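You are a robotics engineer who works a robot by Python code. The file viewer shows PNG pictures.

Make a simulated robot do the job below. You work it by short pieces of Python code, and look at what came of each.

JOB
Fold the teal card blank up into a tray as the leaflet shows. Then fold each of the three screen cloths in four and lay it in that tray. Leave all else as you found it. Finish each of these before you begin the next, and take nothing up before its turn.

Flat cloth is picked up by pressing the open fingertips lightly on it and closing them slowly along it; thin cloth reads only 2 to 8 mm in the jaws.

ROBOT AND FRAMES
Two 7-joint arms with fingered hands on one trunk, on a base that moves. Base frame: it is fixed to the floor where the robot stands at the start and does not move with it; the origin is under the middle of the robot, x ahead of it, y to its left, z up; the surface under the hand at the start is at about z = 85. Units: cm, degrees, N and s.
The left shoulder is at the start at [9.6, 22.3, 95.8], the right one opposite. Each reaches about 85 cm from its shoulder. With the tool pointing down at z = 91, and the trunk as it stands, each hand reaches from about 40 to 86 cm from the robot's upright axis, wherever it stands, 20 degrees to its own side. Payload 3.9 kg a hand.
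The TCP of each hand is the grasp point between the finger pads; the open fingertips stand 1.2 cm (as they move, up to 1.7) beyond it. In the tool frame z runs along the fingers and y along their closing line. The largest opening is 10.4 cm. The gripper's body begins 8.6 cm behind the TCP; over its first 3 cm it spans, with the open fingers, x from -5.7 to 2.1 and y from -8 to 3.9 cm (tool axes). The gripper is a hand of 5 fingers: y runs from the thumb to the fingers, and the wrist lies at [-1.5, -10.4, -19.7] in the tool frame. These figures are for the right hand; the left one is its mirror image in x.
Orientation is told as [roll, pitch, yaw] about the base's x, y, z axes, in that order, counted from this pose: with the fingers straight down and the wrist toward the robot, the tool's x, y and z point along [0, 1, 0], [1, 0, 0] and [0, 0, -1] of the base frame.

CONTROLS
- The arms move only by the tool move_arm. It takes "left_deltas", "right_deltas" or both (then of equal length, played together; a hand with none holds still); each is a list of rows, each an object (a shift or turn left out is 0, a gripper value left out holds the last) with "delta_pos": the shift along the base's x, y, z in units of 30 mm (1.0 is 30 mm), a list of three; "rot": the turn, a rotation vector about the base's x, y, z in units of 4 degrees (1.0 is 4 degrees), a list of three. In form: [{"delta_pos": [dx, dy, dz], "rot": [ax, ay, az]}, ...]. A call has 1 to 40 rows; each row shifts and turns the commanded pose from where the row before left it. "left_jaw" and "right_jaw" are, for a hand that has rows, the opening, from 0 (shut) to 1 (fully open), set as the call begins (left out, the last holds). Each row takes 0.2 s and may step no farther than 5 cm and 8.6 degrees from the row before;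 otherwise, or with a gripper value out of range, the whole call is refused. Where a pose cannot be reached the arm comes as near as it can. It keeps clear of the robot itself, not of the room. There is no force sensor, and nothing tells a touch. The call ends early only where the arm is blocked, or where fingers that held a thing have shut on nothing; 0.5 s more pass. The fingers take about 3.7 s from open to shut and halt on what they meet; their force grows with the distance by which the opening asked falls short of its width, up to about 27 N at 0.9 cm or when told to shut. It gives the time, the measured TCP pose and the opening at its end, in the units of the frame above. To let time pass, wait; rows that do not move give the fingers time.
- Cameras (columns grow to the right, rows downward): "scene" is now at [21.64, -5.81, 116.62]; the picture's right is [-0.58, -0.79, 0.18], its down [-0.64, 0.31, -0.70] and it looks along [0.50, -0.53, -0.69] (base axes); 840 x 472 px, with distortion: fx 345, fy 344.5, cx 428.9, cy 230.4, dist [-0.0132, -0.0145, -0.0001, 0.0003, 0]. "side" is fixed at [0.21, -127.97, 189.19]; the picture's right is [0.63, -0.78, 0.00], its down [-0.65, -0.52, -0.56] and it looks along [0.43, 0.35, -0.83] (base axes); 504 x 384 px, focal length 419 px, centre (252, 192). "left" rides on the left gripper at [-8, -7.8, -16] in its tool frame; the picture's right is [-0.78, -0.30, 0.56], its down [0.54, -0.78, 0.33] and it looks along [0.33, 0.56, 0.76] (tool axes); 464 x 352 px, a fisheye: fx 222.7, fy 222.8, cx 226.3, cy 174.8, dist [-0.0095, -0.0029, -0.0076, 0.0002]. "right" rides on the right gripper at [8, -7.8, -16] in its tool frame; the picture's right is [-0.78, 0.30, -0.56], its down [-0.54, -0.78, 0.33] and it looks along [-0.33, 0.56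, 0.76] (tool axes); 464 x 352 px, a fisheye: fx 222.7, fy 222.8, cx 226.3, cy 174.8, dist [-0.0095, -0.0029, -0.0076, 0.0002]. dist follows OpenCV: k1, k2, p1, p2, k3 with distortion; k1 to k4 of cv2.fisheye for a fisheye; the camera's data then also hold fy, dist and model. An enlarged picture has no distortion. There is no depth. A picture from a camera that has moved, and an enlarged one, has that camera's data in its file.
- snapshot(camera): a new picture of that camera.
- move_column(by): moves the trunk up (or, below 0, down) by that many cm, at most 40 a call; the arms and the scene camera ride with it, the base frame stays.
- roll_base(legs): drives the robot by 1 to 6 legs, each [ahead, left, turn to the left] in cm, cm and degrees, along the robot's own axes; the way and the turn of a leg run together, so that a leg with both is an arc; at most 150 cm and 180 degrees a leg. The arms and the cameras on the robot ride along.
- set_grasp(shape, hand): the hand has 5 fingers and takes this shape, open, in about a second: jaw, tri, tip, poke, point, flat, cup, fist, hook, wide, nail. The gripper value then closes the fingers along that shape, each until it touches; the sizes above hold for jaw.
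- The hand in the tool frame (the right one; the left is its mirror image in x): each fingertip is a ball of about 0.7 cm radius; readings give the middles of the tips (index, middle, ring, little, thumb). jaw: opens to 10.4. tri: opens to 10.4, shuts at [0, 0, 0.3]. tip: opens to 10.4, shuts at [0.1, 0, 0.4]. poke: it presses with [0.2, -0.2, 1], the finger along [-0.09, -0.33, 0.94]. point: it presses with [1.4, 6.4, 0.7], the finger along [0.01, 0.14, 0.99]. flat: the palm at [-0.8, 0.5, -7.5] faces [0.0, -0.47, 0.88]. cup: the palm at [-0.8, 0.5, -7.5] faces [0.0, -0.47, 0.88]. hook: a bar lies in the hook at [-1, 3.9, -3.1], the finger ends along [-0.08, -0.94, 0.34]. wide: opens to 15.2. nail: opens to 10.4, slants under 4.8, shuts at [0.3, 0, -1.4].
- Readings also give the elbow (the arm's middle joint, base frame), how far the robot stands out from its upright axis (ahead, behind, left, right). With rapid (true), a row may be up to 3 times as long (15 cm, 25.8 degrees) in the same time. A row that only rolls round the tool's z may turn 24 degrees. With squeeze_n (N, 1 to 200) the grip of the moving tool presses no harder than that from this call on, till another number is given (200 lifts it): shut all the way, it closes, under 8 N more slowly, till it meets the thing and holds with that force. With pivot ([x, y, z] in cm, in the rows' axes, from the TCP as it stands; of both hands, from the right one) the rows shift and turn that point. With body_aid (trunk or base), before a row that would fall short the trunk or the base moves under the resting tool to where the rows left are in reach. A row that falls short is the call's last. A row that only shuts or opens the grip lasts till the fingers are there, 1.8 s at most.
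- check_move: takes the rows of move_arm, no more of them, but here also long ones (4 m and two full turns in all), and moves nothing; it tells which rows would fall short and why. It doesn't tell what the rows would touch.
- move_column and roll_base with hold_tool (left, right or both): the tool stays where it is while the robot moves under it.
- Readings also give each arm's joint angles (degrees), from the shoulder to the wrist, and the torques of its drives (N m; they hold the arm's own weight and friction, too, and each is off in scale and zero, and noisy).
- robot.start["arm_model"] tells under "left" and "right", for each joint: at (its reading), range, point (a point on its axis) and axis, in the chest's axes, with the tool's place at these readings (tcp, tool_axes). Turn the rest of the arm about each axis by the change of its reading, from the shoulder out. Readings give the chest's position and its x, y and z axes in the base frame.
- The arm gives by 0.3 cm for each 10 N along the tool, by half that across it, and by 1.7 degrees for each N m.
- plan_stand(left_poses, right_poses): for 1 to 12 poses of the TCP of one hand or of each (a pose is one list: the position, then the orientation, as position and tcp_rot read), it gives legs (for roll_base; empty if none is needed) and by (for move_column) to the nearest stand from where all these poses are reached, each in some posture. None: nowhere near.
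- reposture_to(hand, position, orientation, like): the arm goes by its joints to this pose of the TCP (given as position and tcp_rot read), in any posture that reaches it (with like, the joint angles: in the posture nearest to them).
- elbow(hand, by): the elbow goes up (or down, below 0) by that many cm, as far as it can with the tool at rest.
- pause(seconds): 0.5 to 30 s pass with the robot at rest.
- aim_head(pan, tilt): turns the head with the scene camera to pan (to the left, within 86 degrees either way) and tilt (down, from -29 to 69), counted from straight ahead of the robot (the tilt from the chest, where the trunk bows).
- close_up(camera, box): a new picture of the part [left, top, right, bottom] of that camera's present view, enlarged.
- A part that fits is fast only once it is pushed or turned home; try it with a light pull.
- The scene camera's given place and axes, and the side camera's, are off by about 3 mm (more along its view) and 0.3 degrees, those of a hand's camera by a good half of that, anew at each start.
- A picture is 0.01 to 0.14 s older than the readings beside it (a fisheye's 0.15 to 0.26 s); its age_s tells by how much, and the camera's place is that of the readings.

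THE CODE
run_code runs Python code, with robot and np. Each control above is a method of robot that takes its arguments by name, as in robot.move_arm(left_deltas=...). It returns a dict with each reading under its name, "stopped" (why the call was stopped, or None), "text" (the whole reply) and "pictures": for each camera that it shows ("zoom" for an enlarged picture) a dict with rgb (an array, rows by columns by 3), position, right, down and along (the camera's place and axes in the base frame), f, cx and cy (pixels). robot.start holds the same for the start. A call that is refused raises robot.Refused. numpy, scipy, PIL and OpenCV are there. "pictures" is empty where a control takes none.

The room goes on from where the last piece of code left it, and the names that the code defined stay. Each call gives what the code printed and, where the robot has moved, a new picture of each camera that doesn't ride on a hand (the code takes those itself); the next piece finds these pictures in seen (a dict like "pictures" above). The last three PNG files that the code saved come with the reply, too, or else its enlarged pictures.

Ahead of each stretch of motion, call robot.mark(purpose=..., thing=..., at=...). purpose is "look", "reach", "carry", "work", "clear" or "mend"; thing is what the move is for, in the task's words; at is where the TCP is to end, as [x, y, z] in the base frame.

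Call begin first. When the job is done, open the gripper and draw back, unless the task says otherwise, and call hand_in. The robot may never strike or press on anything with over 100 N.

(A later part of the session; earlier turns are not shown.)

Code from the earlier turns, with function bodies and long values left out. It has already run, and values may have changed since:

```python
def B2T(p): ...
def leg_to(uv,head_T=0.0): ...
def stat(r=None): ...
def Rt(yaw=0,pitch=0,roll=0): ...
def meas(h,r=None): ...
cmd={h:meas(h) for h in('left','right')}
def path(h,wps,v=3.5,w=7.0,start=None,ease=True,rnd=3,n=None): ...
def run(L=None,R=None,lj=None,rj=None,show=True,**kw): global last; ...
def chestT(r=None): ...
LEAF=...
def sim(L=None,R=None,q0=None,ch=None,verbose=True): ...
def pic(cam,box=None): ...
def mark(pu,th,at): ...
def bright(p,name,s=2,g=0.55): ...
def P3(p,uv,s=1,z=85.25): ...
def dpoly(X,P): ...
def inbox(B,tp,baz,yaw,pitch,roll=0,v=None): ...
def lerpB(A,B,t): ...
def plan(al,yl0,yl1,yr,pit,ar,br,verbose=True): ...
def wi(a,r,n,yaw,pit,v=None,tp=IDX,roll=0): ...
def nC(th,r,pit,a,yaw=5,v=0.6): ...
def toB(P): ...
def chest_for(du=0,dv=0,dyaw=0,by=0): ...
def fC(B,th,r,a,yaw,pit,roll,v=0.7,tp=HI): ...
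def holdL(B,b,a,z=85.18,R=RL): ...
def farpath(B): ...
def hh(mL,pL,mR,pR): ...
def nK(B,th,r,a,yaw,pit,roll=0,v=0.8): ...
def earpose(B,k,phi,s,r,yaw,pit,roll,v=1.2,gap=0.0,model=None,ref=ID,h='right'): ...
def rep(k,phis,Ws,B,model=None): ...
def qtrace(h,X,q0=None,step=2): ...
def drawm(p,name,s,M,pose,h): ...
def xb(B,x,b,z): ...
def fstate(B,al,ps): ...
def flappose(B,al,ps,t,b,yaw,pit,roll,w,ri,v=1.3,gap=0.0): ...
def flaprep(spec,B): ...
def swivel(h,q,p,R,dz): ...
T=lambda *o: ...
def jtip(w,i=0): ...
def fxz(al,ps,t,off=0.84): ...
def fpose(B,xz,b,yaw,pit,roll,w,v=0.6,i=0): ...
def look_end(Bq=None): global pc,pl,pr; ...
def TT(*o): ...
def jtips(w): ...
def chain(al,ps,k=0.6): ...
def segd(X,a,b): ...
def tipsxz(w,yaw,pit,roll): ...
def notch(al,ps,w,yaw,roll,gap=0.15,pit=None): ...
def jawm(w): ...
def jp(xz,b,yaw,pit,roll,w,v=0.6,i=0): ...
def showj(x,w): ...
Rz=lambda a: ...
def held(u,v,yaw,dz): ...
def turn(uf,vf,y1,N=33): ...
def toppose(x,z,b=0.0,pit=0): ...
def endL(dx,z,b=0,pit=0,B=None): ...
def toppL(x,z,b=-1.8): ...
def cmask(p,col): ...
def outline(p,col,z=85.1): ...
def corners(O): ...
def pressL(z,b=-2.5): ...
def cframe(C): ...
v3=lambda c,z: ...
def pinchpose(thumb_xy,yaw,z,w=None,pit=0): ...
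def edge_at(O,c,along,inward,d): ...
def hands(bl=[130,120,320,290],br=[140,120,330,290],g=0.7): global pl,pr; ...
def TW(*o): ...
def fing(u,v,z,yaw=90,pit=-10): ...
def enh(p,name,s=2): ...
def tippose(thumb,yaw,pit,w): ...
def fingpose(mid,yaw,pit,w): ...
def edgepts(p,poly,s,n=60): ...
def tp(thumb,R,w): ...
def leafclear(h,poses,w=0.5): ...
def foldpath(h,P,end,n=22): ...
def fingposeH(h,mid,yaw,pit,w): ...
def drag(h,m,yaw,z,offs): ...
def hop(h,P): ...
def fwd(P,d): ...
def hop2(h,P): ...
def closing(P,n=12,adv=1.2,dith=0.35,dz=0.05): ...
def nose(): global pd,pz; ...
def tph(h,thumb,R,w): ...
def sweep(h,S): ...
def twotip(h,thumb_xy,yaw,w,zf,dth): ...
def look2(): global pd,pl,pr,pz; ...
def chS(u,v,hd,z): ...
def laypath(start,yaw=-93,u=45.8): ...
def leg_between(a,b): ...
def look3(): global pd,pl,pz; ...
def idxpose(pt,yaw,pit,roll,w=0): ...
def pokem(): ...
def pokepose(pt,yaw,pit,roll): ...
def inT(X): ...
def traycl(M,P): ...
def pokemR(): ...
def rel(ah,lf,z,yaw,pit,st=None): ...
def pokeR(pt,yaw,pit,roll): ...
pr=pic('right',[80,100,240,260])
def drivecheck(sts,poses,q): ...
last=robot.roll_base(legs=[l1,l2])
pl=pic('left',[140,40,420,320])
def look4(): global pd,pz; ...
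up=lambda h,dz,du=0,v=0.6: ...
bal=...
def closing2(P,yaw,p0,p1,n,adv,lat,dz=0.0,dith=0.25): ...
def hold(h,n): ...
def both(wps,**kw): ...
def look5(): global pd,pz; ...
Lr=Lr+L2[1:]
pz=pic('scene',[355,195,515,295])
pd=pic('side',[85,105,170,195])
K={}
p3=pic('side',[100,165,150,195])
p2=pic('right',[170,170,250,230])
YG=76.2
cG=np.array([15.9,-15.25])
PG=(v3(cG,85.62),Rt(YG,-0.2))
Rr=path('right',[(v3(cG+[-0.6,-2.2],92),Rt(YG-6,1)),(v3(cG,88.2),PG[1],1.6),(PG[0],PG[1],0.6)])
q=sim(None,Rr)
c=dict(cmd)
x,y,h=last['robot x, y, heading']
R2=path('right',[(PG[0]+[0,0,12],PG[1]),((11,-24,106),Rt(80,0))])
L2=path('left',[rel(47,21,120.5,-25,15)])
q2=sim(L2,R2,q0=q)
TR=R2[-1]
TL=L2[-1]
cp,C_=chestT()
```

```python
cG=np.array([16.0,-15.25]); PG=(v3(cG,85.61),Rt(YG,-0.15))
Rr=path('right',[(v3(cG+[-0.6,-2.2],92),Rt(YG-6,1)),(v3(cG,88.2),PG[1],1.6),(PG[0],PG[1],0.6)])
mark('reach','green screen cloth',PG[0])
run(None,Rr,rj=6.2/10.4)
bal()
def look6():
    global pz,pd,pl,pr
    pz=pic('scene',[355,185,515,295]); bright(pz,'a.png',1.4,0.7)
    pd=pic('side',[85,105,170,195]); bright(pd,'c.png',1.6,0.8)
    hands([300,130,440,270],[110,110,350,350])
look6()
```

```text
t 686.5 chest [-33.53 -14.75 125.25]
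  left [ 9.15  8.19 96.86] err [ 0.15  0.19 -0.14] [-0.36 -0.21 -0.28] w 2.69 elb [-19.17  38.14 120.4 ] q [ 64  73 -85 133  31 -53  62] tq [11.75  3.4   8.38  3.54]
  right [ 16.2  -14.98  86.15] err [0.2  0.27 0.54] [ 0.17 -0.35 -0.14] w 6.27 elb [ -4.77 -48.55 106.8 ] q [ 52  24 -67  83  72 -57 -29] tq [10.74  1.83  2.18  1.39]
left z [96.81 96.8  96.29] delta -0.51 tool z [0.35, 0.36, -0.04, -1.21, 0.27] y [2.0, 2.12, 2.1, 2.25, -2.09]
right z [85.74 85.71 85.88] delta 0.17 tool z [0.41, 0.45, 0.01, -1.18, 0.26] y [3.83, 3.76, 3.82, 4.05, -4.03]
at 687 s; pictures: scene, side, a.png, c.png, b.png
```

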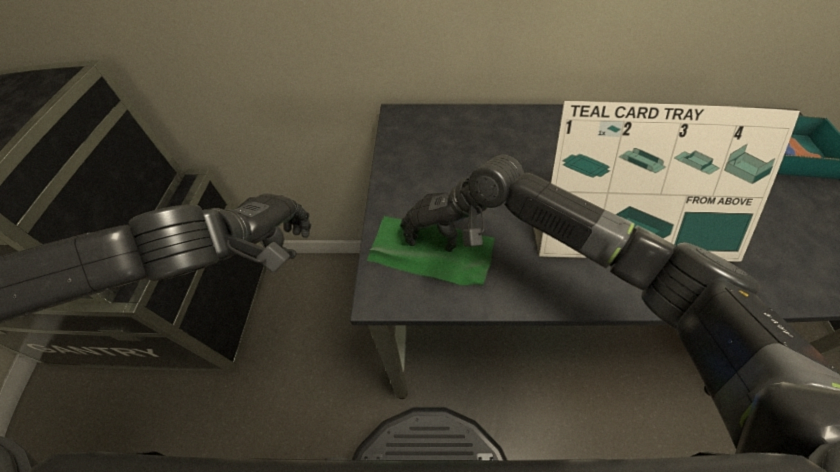

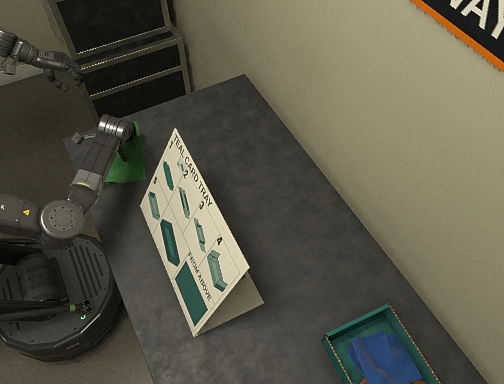

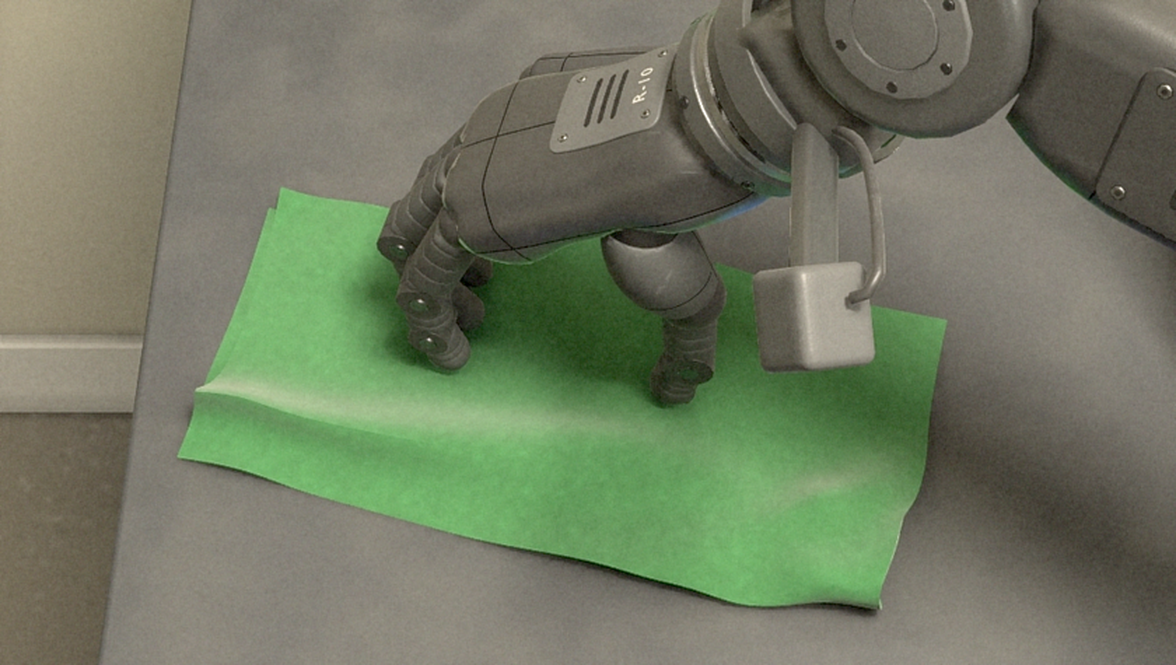

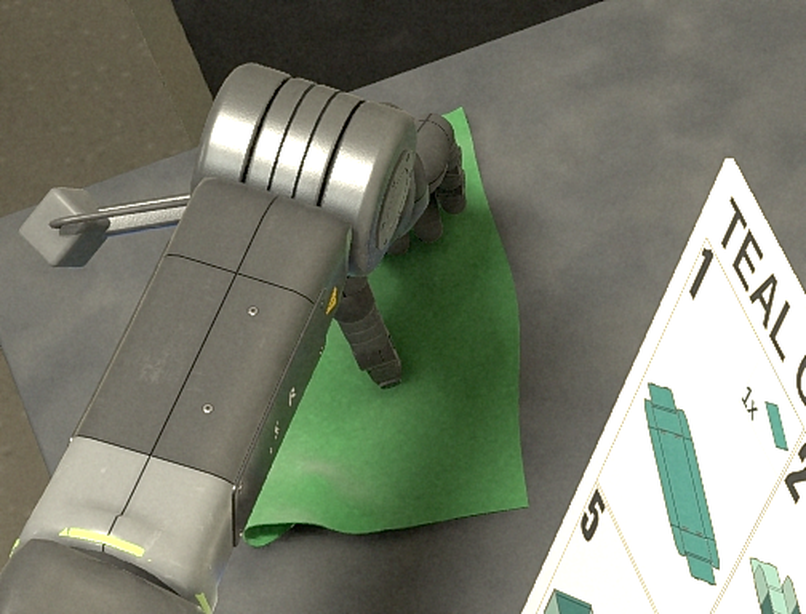

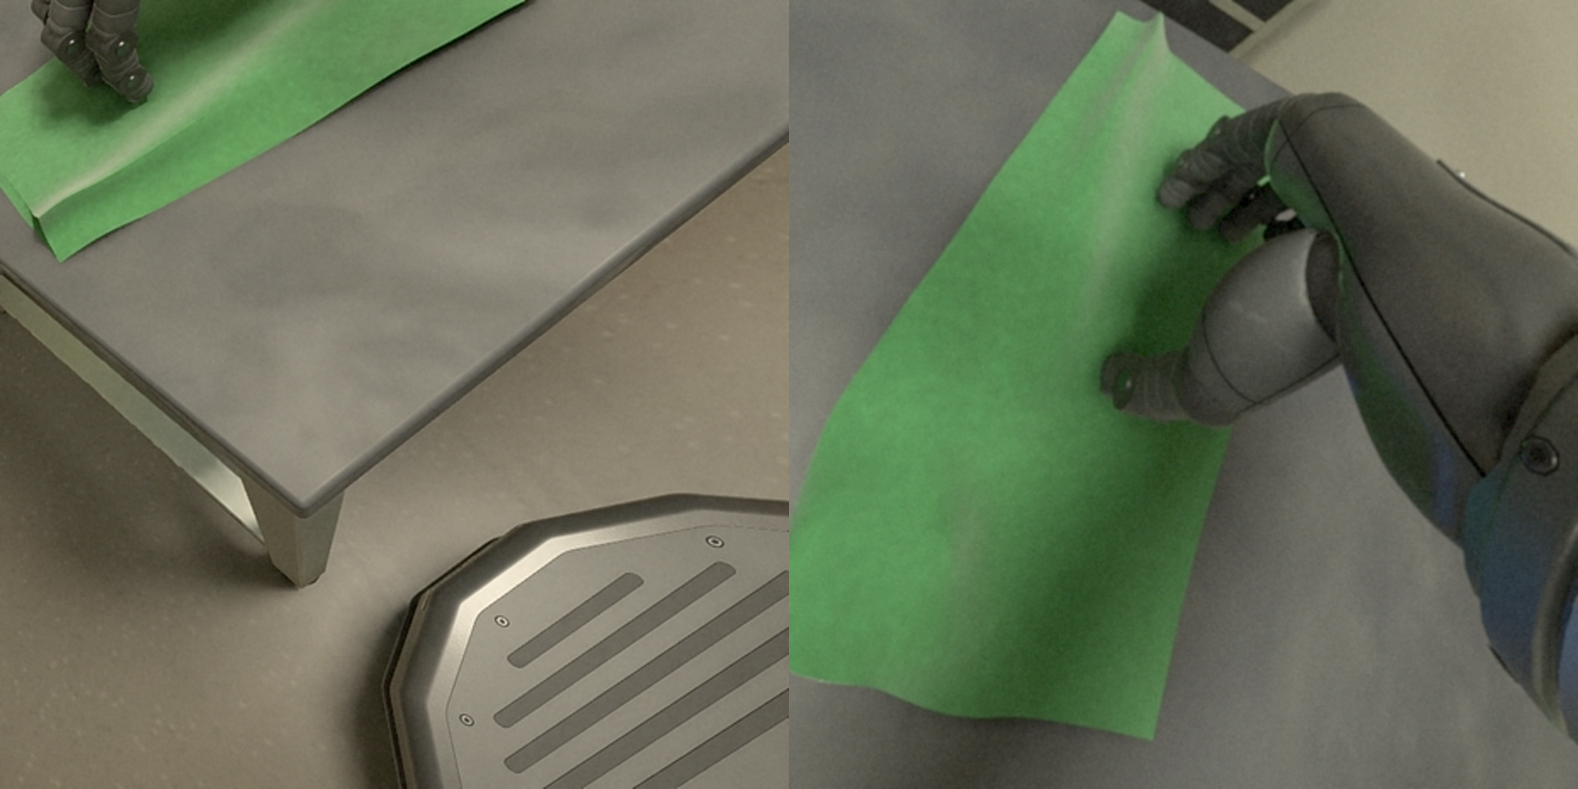

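```python
mark('work','green screen cloth',PG[0])
run(None,closing2(PG,YG,0.25,-0.3,5,0.15,0),rj=4.3/10.4,squeeze_n=7.5)
bal(); look6()
O4=outline(pz,'g'); print(corners(O4))
```

```text
t 688.0 chest [-33.5  -14.76 125.24]
  left [ 9.17  8.2  96.88] err [ 0.17  0.2  -0.12] [-0.36 -0.21 -0.28] w 2.69 elb [-19.21  38.23 120.4 ] q [ 65  73 -85 133  31 -53  62] tq [11.54  3.07  8.21  3.49]
  right [ 16.26 -14.96  86.11] err [0.22 0.15 0.5 ] [ 0.15 -0.24 -0.14] w 3.98 elb [ -4.71 -48.41 106.8 ] q [ 52  23 -67  83  72 -57 -29] tq [10.83  0.75  2.6   1.54]
left z [96.83 96.82 96.31] delta -0.51 tool z [0.35, 0.36, -0.04, -1.21, 0.27] y [2.0, 2.12, 2.1, 2.25, -2.09]
right z [85.82 85.82 85.84] delta 0.02 tool z [0.28, 0.29, 0.09, -1.27, 0.27] y [2.41, 2.63, 2.29, 2.59, -2.37]
{'NL': array([12.7, -3.1]), 'NR': array([ 10. , -14.8]), 'FL': array([24.2, -6. ]), 'FR': array([23.4, -9.2])}
at 688 s; pictures: scene, side, a.png, c.png, b.png
```

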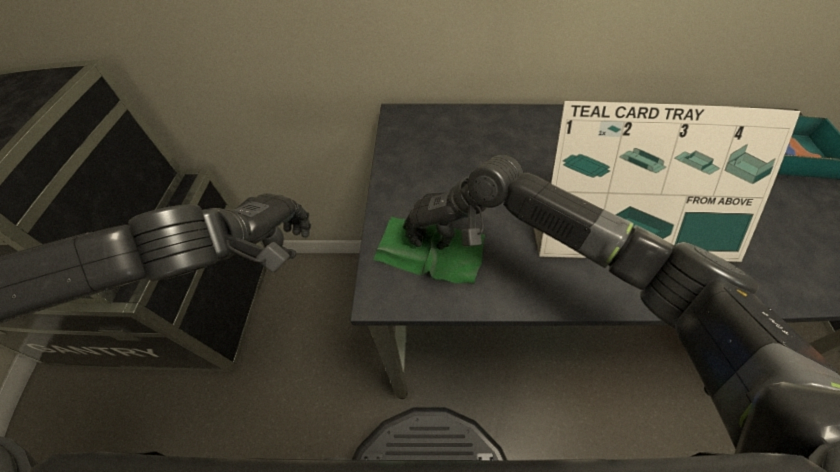

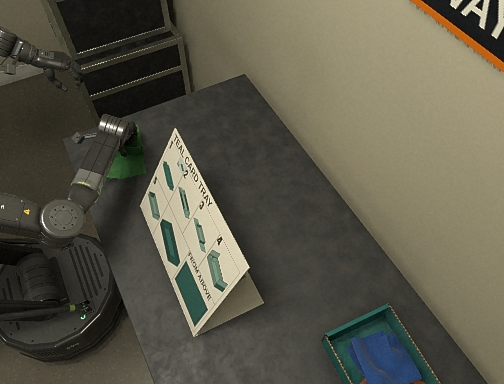

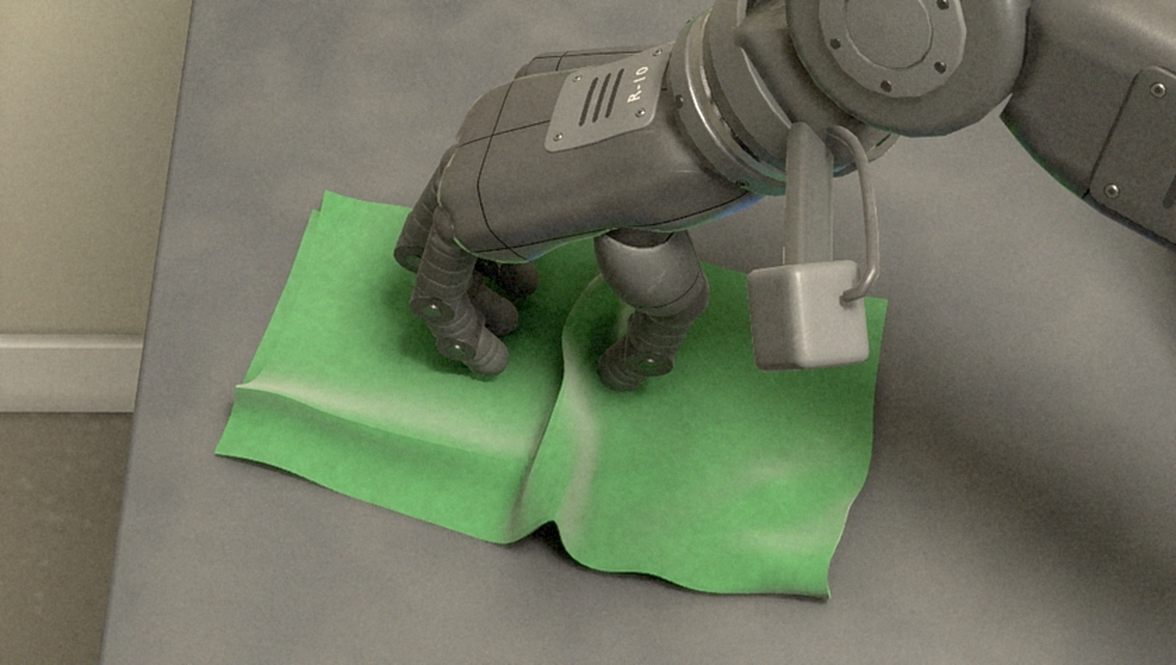

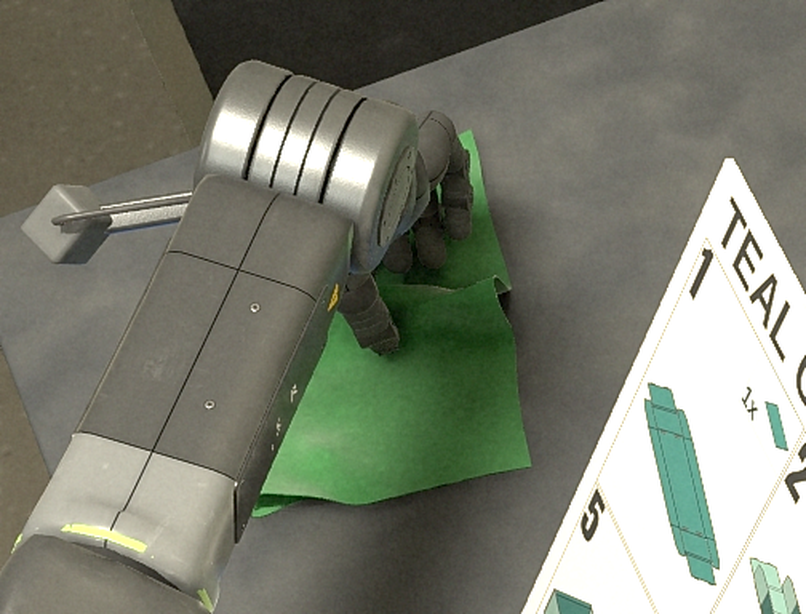

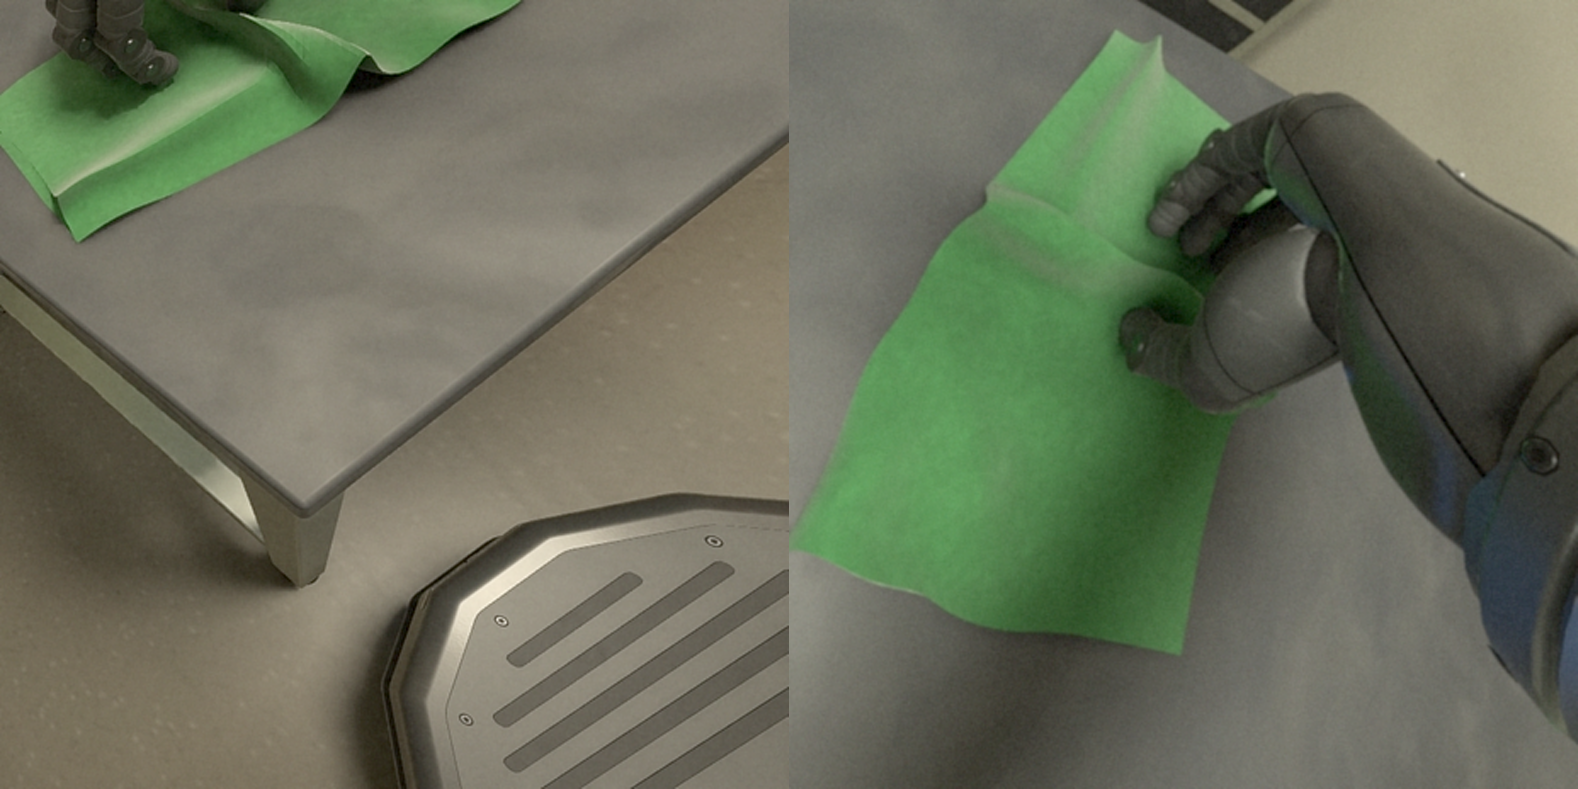

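```python
run(None,closing2(cmd['right'],YG,-0.7,-1.2,10,0.2,0),rj=0.0,squeeze_n=7.5)
bal()
run(None,hold('right',3),rj=0.0,squeeze_n=16,show=False)
bal(); look6()
```

```text
t 690.9 chest [-33.47 -14.72 125.24]
  left [ 9.19  8.24 96.87] err [ 0.19  0.24 -0.13] [-0.36 -0.21 -0.28] w 2.69 elb [-19.21  38.23 120.4 ] q [ 65  73 -85 133  31 -53  62] tq [11.86  2.55  8.21  4.05]
  right [ 16.32 -14.51  86.09] err [0.23 0.4  0.48] [ 0.46 -0.22 -0.14] w 1.21 elb [ -4.46 -47.98 106.9 ] q [ 52  23 -67  82  71 -58 -28] tq [10.74  1.99  2.5   1.68]
left z [96.82 96.81 96.3 ] delta -0.51 tool z [0.35, 0.36, -0.04, -1.21, 0.27] y [2.0, 2.12, 2.1, 2.25, -2.09]
right z [85.76 85.7  86.02] delta 0.32 tool z [0.32, 0.38, 0.18, -1.17, 0.08] y [0.88, 1.05, 0.8, 0.96, -1.11]
left z [96.84 96.83 96.32] delta -0.51 tool z [0.35, 0.36, -0.04, -1.21, 0.27] y [2.0, 2.12, 2.1, 2.25, -2.09]
right z [85.78 85.89 86.1 ] delta 0.32 tool z [0.4, 0.29, 0.16, -1.23, 0.1] y [0.9, 0.65, 0.25, 0.47, -0.58]
at 693 s; pictures: scene, side, a.png, c.png, b.png
```

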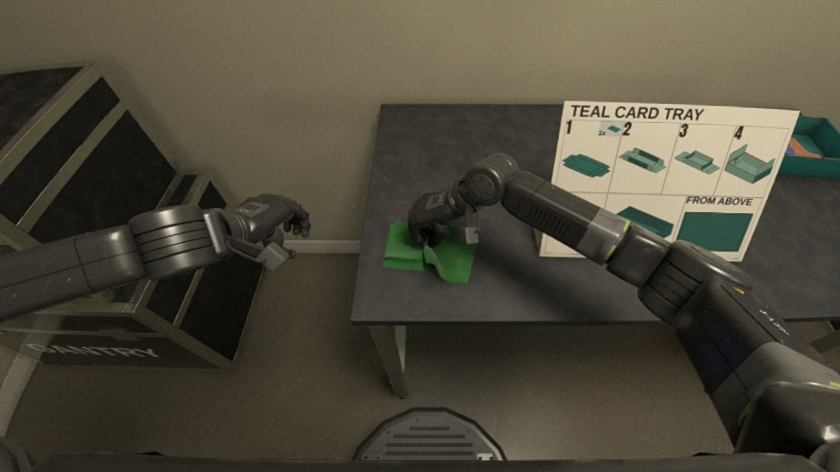

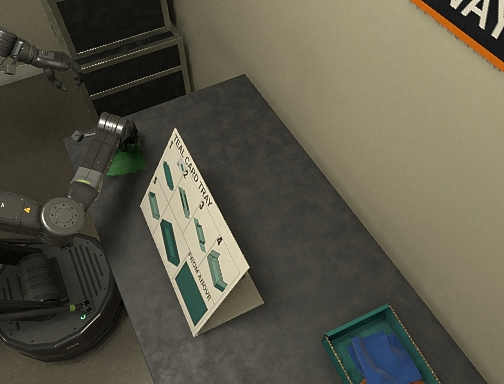

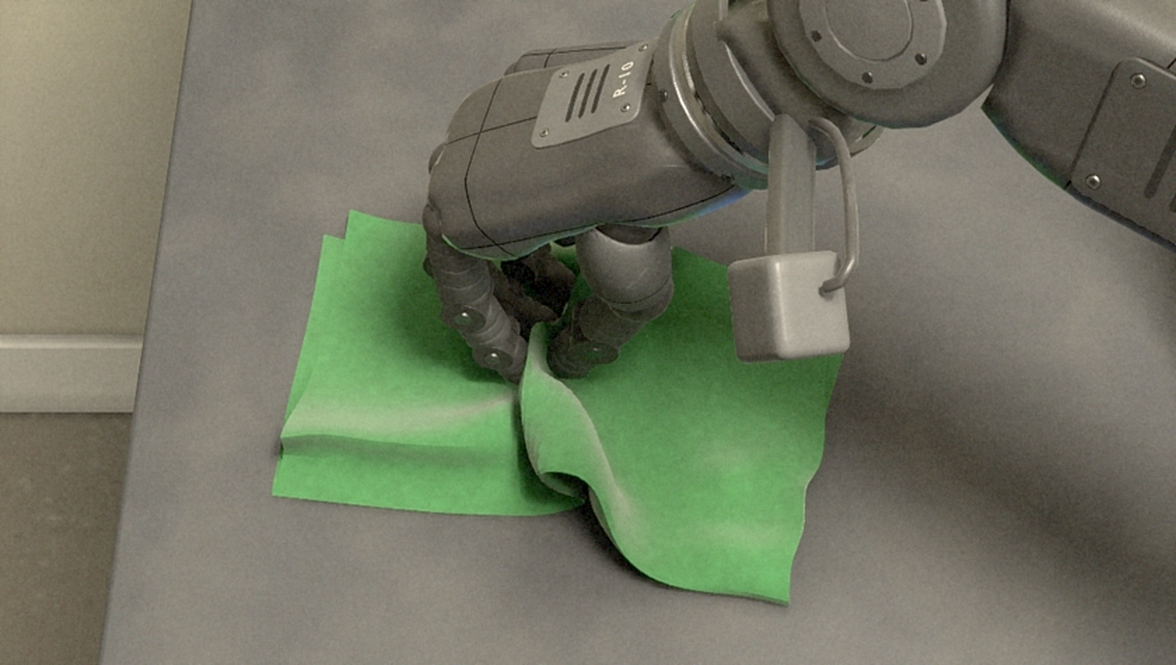

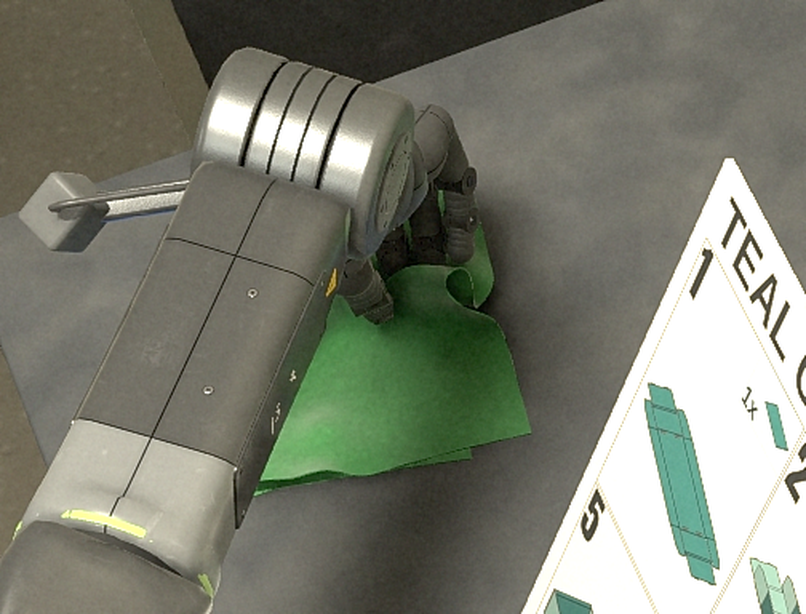

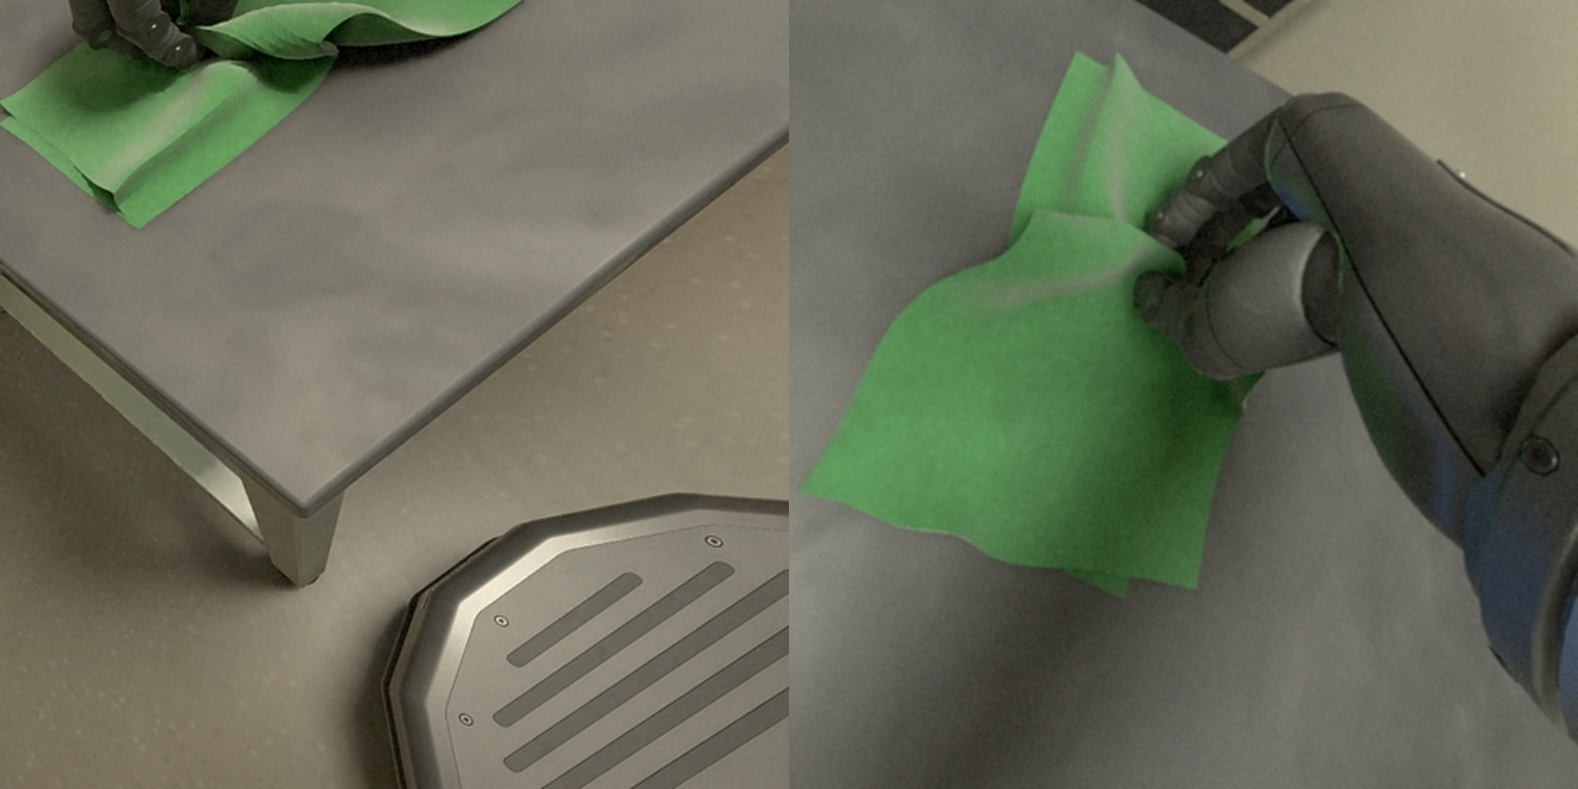

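```python
p0,R0_=cmd['right']
Rr=path('right',[(p0+[0,0,1.6],R0_,0.5),(p0+[0,0,6],R0_,1.2),(p0+[-0.5,-0.5,13],Rt(YG,0),1.5),((11.5,-21,105),Rt(80,0),2.0)])
Lr=path('left',[rel(47,21,120.5,-25,15)],n=len(Rr))
q=sim(Lr,Rr)
mark('carry','green screen cloth',(46,-109.5,90.3))
run(Lr,Rr)
print(last['right_fingertips'])
pz=pic('scene',[370,150,530,290]); bright(pz,'a.png',1.3,0.7)
pd=pic('side',[60,80,160,180]); bright(pd,'c.png',1.7,0.8)
pr=pic('right',[110,130,300,320]); bright(pr,'b.png',2,0.6)
```

```text
19 rows {'left -ikerr': (-0.0, 18, ''), 'left elbowbend': (119.2, 18, ''), 'left limit': (10.5, 1, 4), 'left leaflet': (44.9, 0, 'palm'), 'left wall': (50.8, 18, 'palm'), 'right -ikerr': (-0.0, 18, ''), 'right elbowbend': (82.0, 0, ''), 'right limit': (37.7, 18, 4), 'right leaflet': (8.9, 0, 'fore'), 'right wall': (47.1, 6, 'palm'), 'right table': (7.6, 0, 'palm'), 'arms': (21.6, 0, ('cam', 'cam'))}
   left end q [ 93  65 -70 119  75 -64  33] elbow [-14.55  36.89 126.54]
   right end q [ 64  37 -57 106  86 -76 -19] elbow [ -4.67 -55.33 114.59]
t 697.6 chest [-33.36 -14.79 125.5 ]
  left [ 16.42   6.96 120.39] err [ 0.15  0.13 -0.11] [0.04 0.09 0.  ] w 2.69 elb [-14.78  36.75 126.5 ] q [ 91  66 -68 119  75 -64  32] tq [14.83  0.55  9.01  0.07]
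  right [ 11.56 -20.92 104.93] err [ 0.06  0.08 -0.07] [-0.21 -0.06 -0.24] w 0.0 elb [ -4.43 -55.47 114.7 ] q [ 64  37 -57 107  85 -76 -18] tq [14.01  1.68  6.19  2.07]
[[0.71, 0.81, 0.43], [-1.13, 0.53, 0.35], [-2.71, -0.01, 0.17], [-4.17, 0.13, -1.18], [0.07, -0.56, 0.19]]
at 698 s; pictures: scene, side, a.png, c.png, b.png
```

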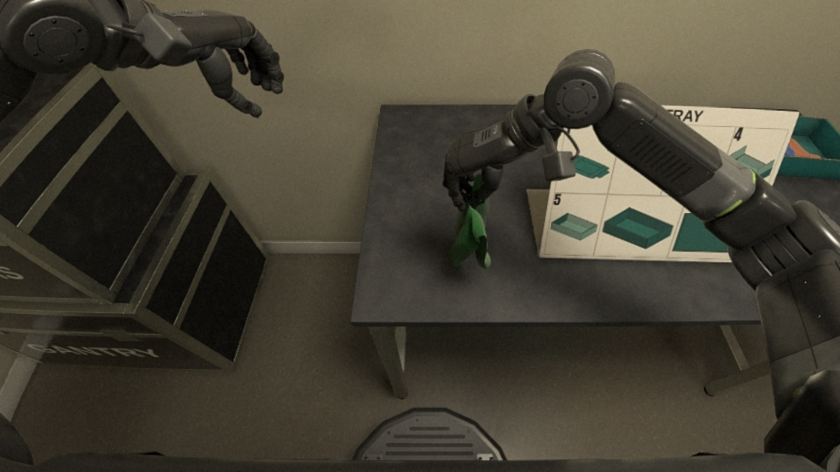

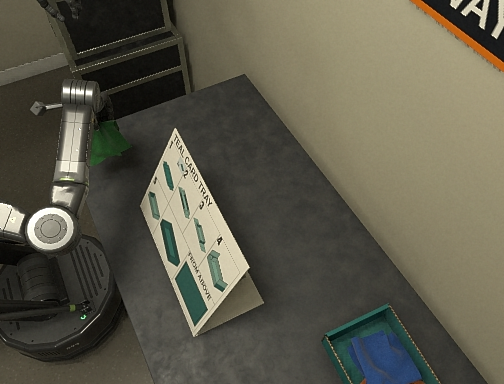

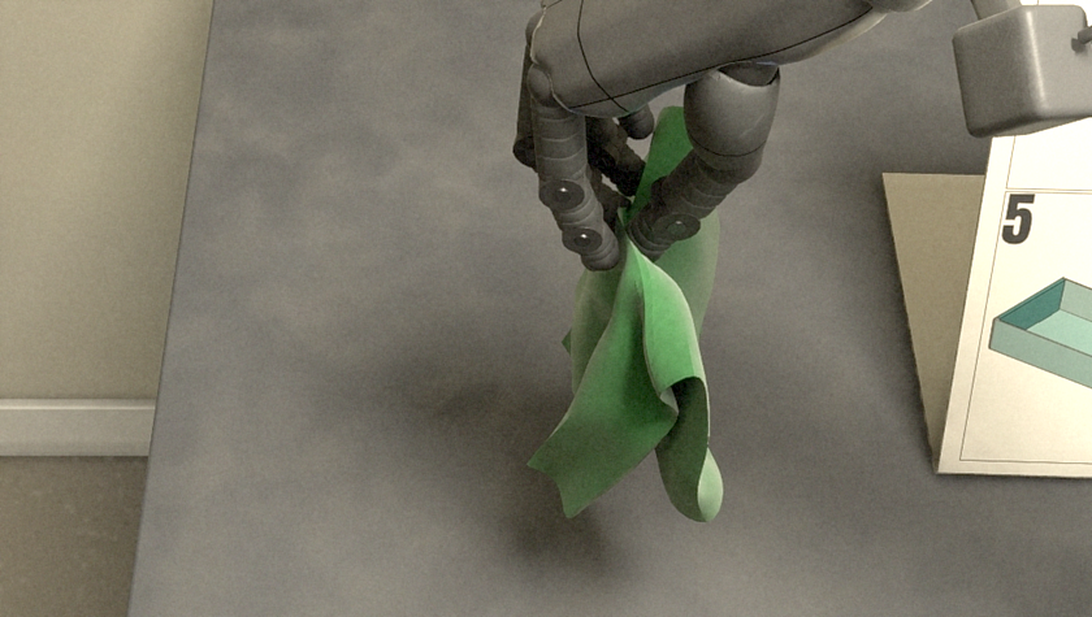

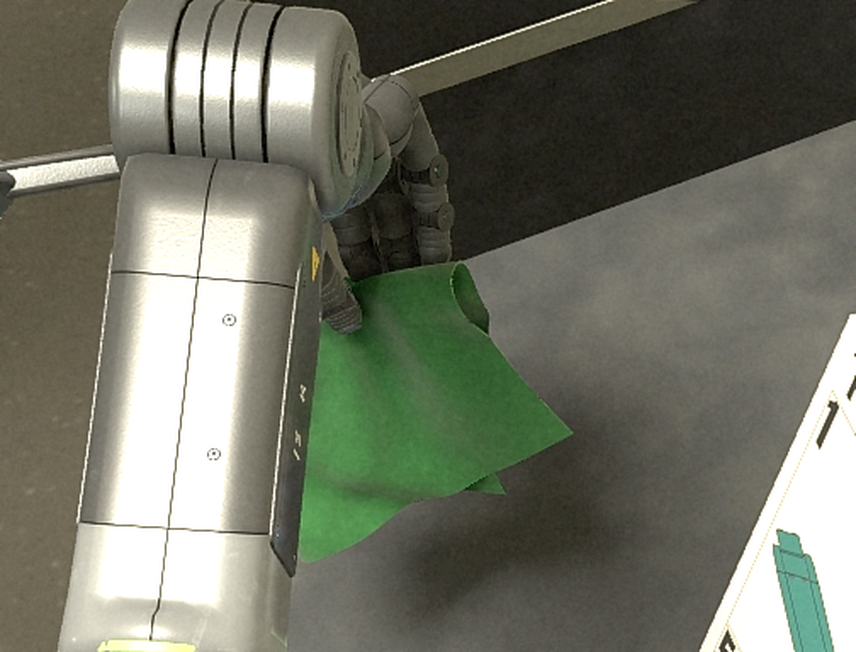

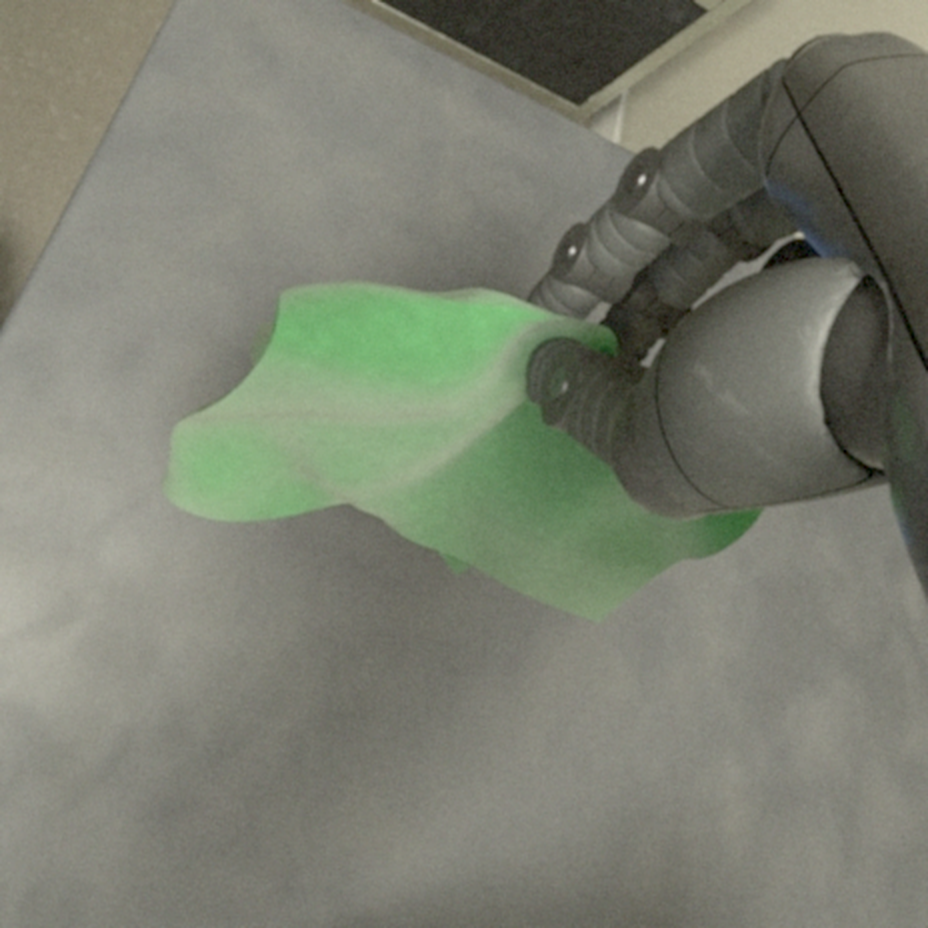

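```python
cc=TW((pd,(573,433),1.7),(pr,(598,620),2))[0]; ci=TW((pd,(505,493),1.7),(pr,(457,574),2))[0]; print('outer corner',cc,'inner',ci)
q={h:np.array(last[h+'_joint angles']) for h in cmd}
x,y,h=last['robot x, y, heading']; b=B2T([x,y,0]); h0=h+23.06
sts=[(b[0],b[1],h0),(-34.5,-27,0),(-34.5,-82,0),(-15,-101,18)]
print(drivecheck(sts,{'left':cmd['left'],'right':cmd['right']},q))
cp,C_=chestT(); o=[]
for a,b_ in zip(sts[:-1],sts[1:]):
    for s in np.linspace(0,1,9):
        st=np.array(a)*(1-s)+np.array(b_)*s; ch=chS(*st,cp[2]); Q=ch[1]@C_.T; o.append(round(float(np.linalg.norm(LEAF-(Q@(cc-cp)+ch[0]),axis=1).min()),1))
print(o)
```

```text
outer corner [ 18.14 -25.78  97.83] inner [ 14.52 -25.23  95.2 ]
[9.1 7.9]
[11.0, 9.5, 8.2, 6.9, 5.8, 5.1, 4.9, 5.3, 5.7, 5.7, 5.7, 5.7, 5.8, 5.7, 5.8, 5.7, 9.0, 14.9, 14.9, 14.6, 14.7, 15.2, 15.7, 16.0, 16.7, 17.7, 18.9]
at 698 s; pictures: none, as the robot has not moved
```

```python
legs=[leg_to([-34.5,-27],0),leg_between(sts[1],sts[2]),leg_between(sts[2],sts[3])]; print(legs)
mark('carry','green screen cloth',(46,-109.5,90.3))
last=robot.roll_base(legs=legs)
for h in cmd: cmd[h]=meas(h)
stat()
```

```text
[[-3.9885295244160655, -12.43046717296781, -0.45999999999999736], [0.0, -55.0, 0.0], [16.354841469806875, -21.90652644358987, 18.0]]
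t 704.9 stopped None base [ -14.86 -103.06] 18.9 chest [ -17.52 -104.19  125.5 ]
  left [ 22.79 -67.79 120.34] [  0.   -14.9   -6.14] w 2.69 jaw elbow [-16.24 -49.41 126.5 ] q [ 91.1  66.2 -68.5 119.4  75.3 -64.   32.2]
  right [ 26.98 -95.77 104.96] [-0.1   0.2  98.26] w 0.0 jaw elbow [  22.77 -133.66  114.7 ] q [ 64.2  37.1 -57.3 106.9  85.3 -75.6 -18. ]
at 705 s; pictures: scene, side
```

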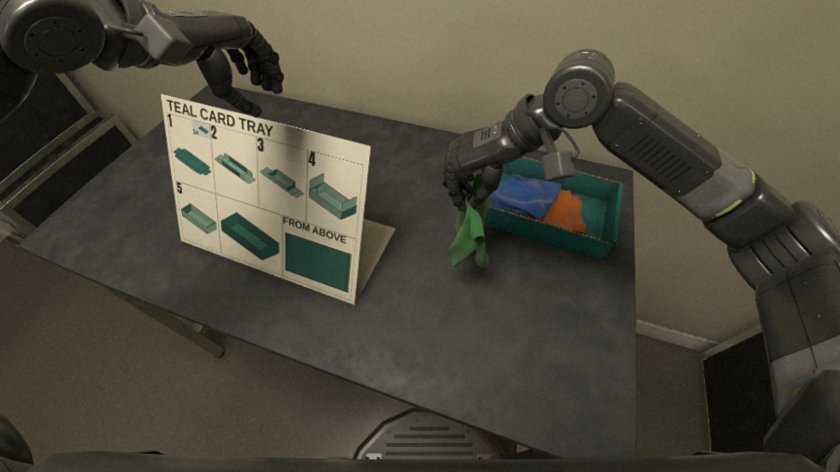

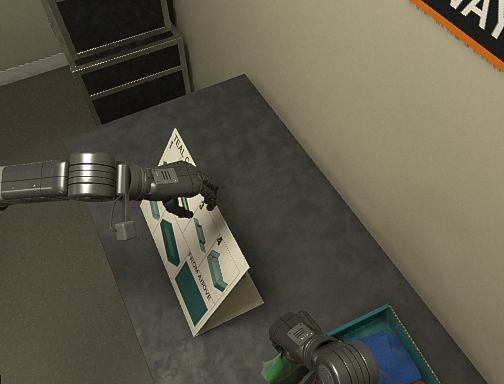

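```python
pz=pic('scene',[480,140,650,275]); bright(pz,'a.png',1.5,0.8)
YT=86.8
Rr=path('right',[((38,-122,106),Rt(90,0)),((44.6,-131,103.5),Rt(YT,0)),((45.2,-131.5,99.5),Rt(YT,-3),2.0),((45.4,-128.5,97.4),Rt(YT,-8),1.5),((45.8,-122.5,96),Rt(YT,-18),1.3),((46.1,-117.5,94.2),Rt(YT,-28),1.2)])
R2=path('right',[((46.4,-113,92.5),Rt(YT,-38),1),((46.6,-110.3,90.2),Rt(YT,-38),0.8)],start=Rr[-1])
sim(None,Rr+R2); print([np.round(p,1).tolist() for p,_ in Rr])
```

```text
40 rows {'right -ikerr': (-0.0, 39, ''), 'right elbowbend': (47.5, 39, ''), 'right limit': (26.3, 33, 6), 'right leaflet': (14.2, 0, 'palm'), 'right wall': (15.2, 39, 'wrist'), 'right table': (9.8, 39, 'palm'), 'arms': (28.5, 0, ('palm', 'palm'))}
   right end q [ 69  23 -70  47  68 -86 -46] elbow [  24.39 -124.82  115.3 ]
[[27.4, -96.8, 105.0], [28.3, -98.9, 105.1], [29.6, -102.0, 105.2], [30.9, -105.1, 105.3], [32.2, -108.2, 105.5], [33.5, -111.3, 105.6], [34.8, -114.4, 105.7], [36.1, -117.5, 105.8], [37.6, -120.6, 105.8], [39.2, -123.4, 105.5], [41.0, -126.2, 104.8], [42.9, -128.7, 104.0], [44.2, -130.4, 102.9], [44.9, -131.2, 101.3], [45.1, -131.0, 99.8], [45.3, -130.2, 98.6], [45.4, -129.1, 97.9], [45.4, -127.9, 97.3], [45.5, -126.6, 97.0], [45.6, -125.4, 96.7], [45.7, -124.2, 96.4], [45.8, -123.0, 96.1], [45.8, -121.9, 95.8], [45.9, -120.8, 95.4], [46.0, -119.7, 95.0], [46.0, -118.6, 94.6], [46.1, -117.9, 94.3], [46.1, -117.5, 94.2]]
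at 705 s; pictures: a.png
```

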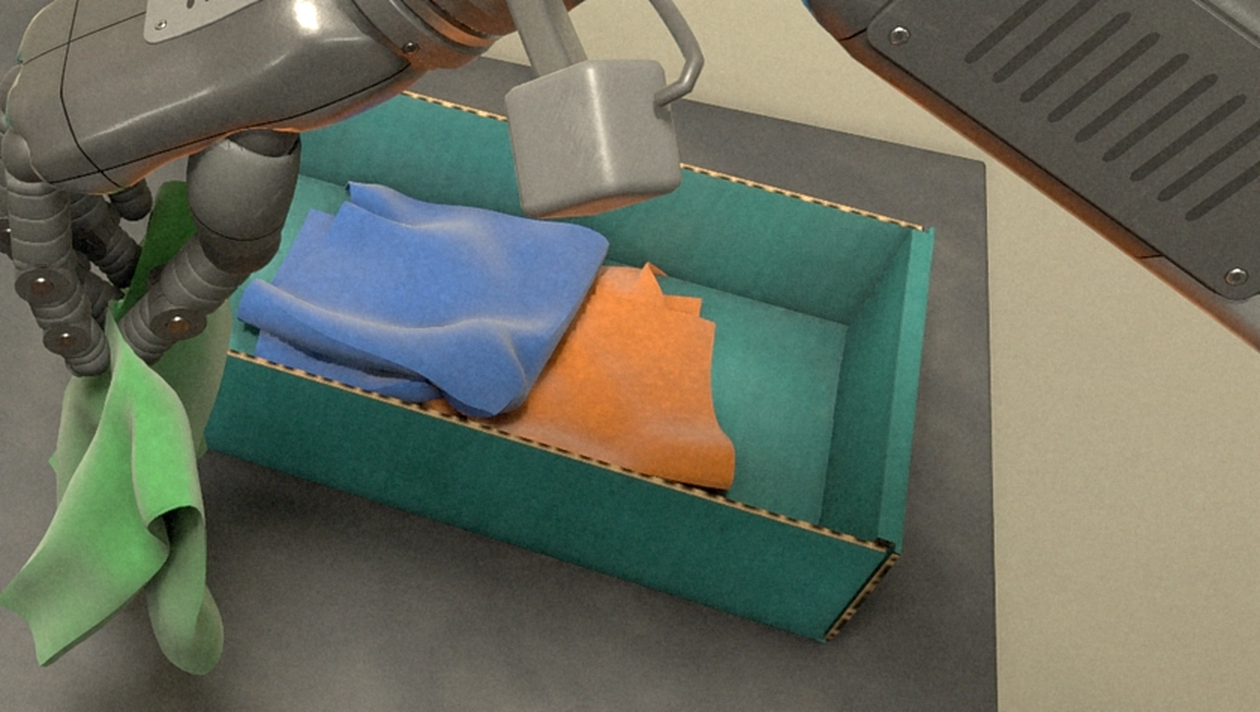

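```python
for n,uv,z in [('NR top',(902,550),91.35),('FR top',(935,232),91.35),('FR floor',(847,324),85.25),('NR bot',(825,641),85.0)]: print(n,np.round(P3(pz,uv,1.5,z),1))
Rr=path('right',[((38,-122,106),Rt(90,0)),((45,-130.5,103.5),Rt(YT,0)),((45.7,-131,99.5),Rt(YT,-3),2.0),((45.9,-128.5,97.4),Rt(YT,-8),1.5),((46.2,-122.5,96),Rt(YT,-18),1.3),((46.4,-117.5,94.2),Rt(YT,-28),1.2)])
run(None,Rr)
def look7():
    global pz,pd,pr
    pz=pic('scene',[510,140,680,275]); bright(pz,'a.png',1.5,0.8)
    pr=pic('right',[90,110,330,350]); bright(pr,'b.png',2,0.6)
look7()
```

```text
NR top [  37.6 -123.6   91.4]
FR top [  54.8 -124.7   91.4]
FR floor [  54.7 -123.6   85.2]
NR bot [  37.5 -123.4   85. ]
t 711.0 chest [ -17.48 -104.2   125.52]
  left [ 22.82 -67.8  120.35] err [ 0.03 -0.01  0.01] [ 0.1  -0.01  0.03] w 2.69 elb [-16.24 -49.41 126.5 ] q [ 91  66 -68 120  75 -64  32] tq [14.02  0.78  9.31  0.54]
  right [  46.41 -117.53   94.27] err [ 0.01 -0.03  0.07] [ 0.19 -0.1  -0.09] w 0.0 elb [  22.74 -134.87  115.8 ] q [ 66  40 -61  64  75 -87 -49] tq [17.05  2.91  5.26  2.39]
at 711 s; pictures: scene, side, a.png, b.png
```

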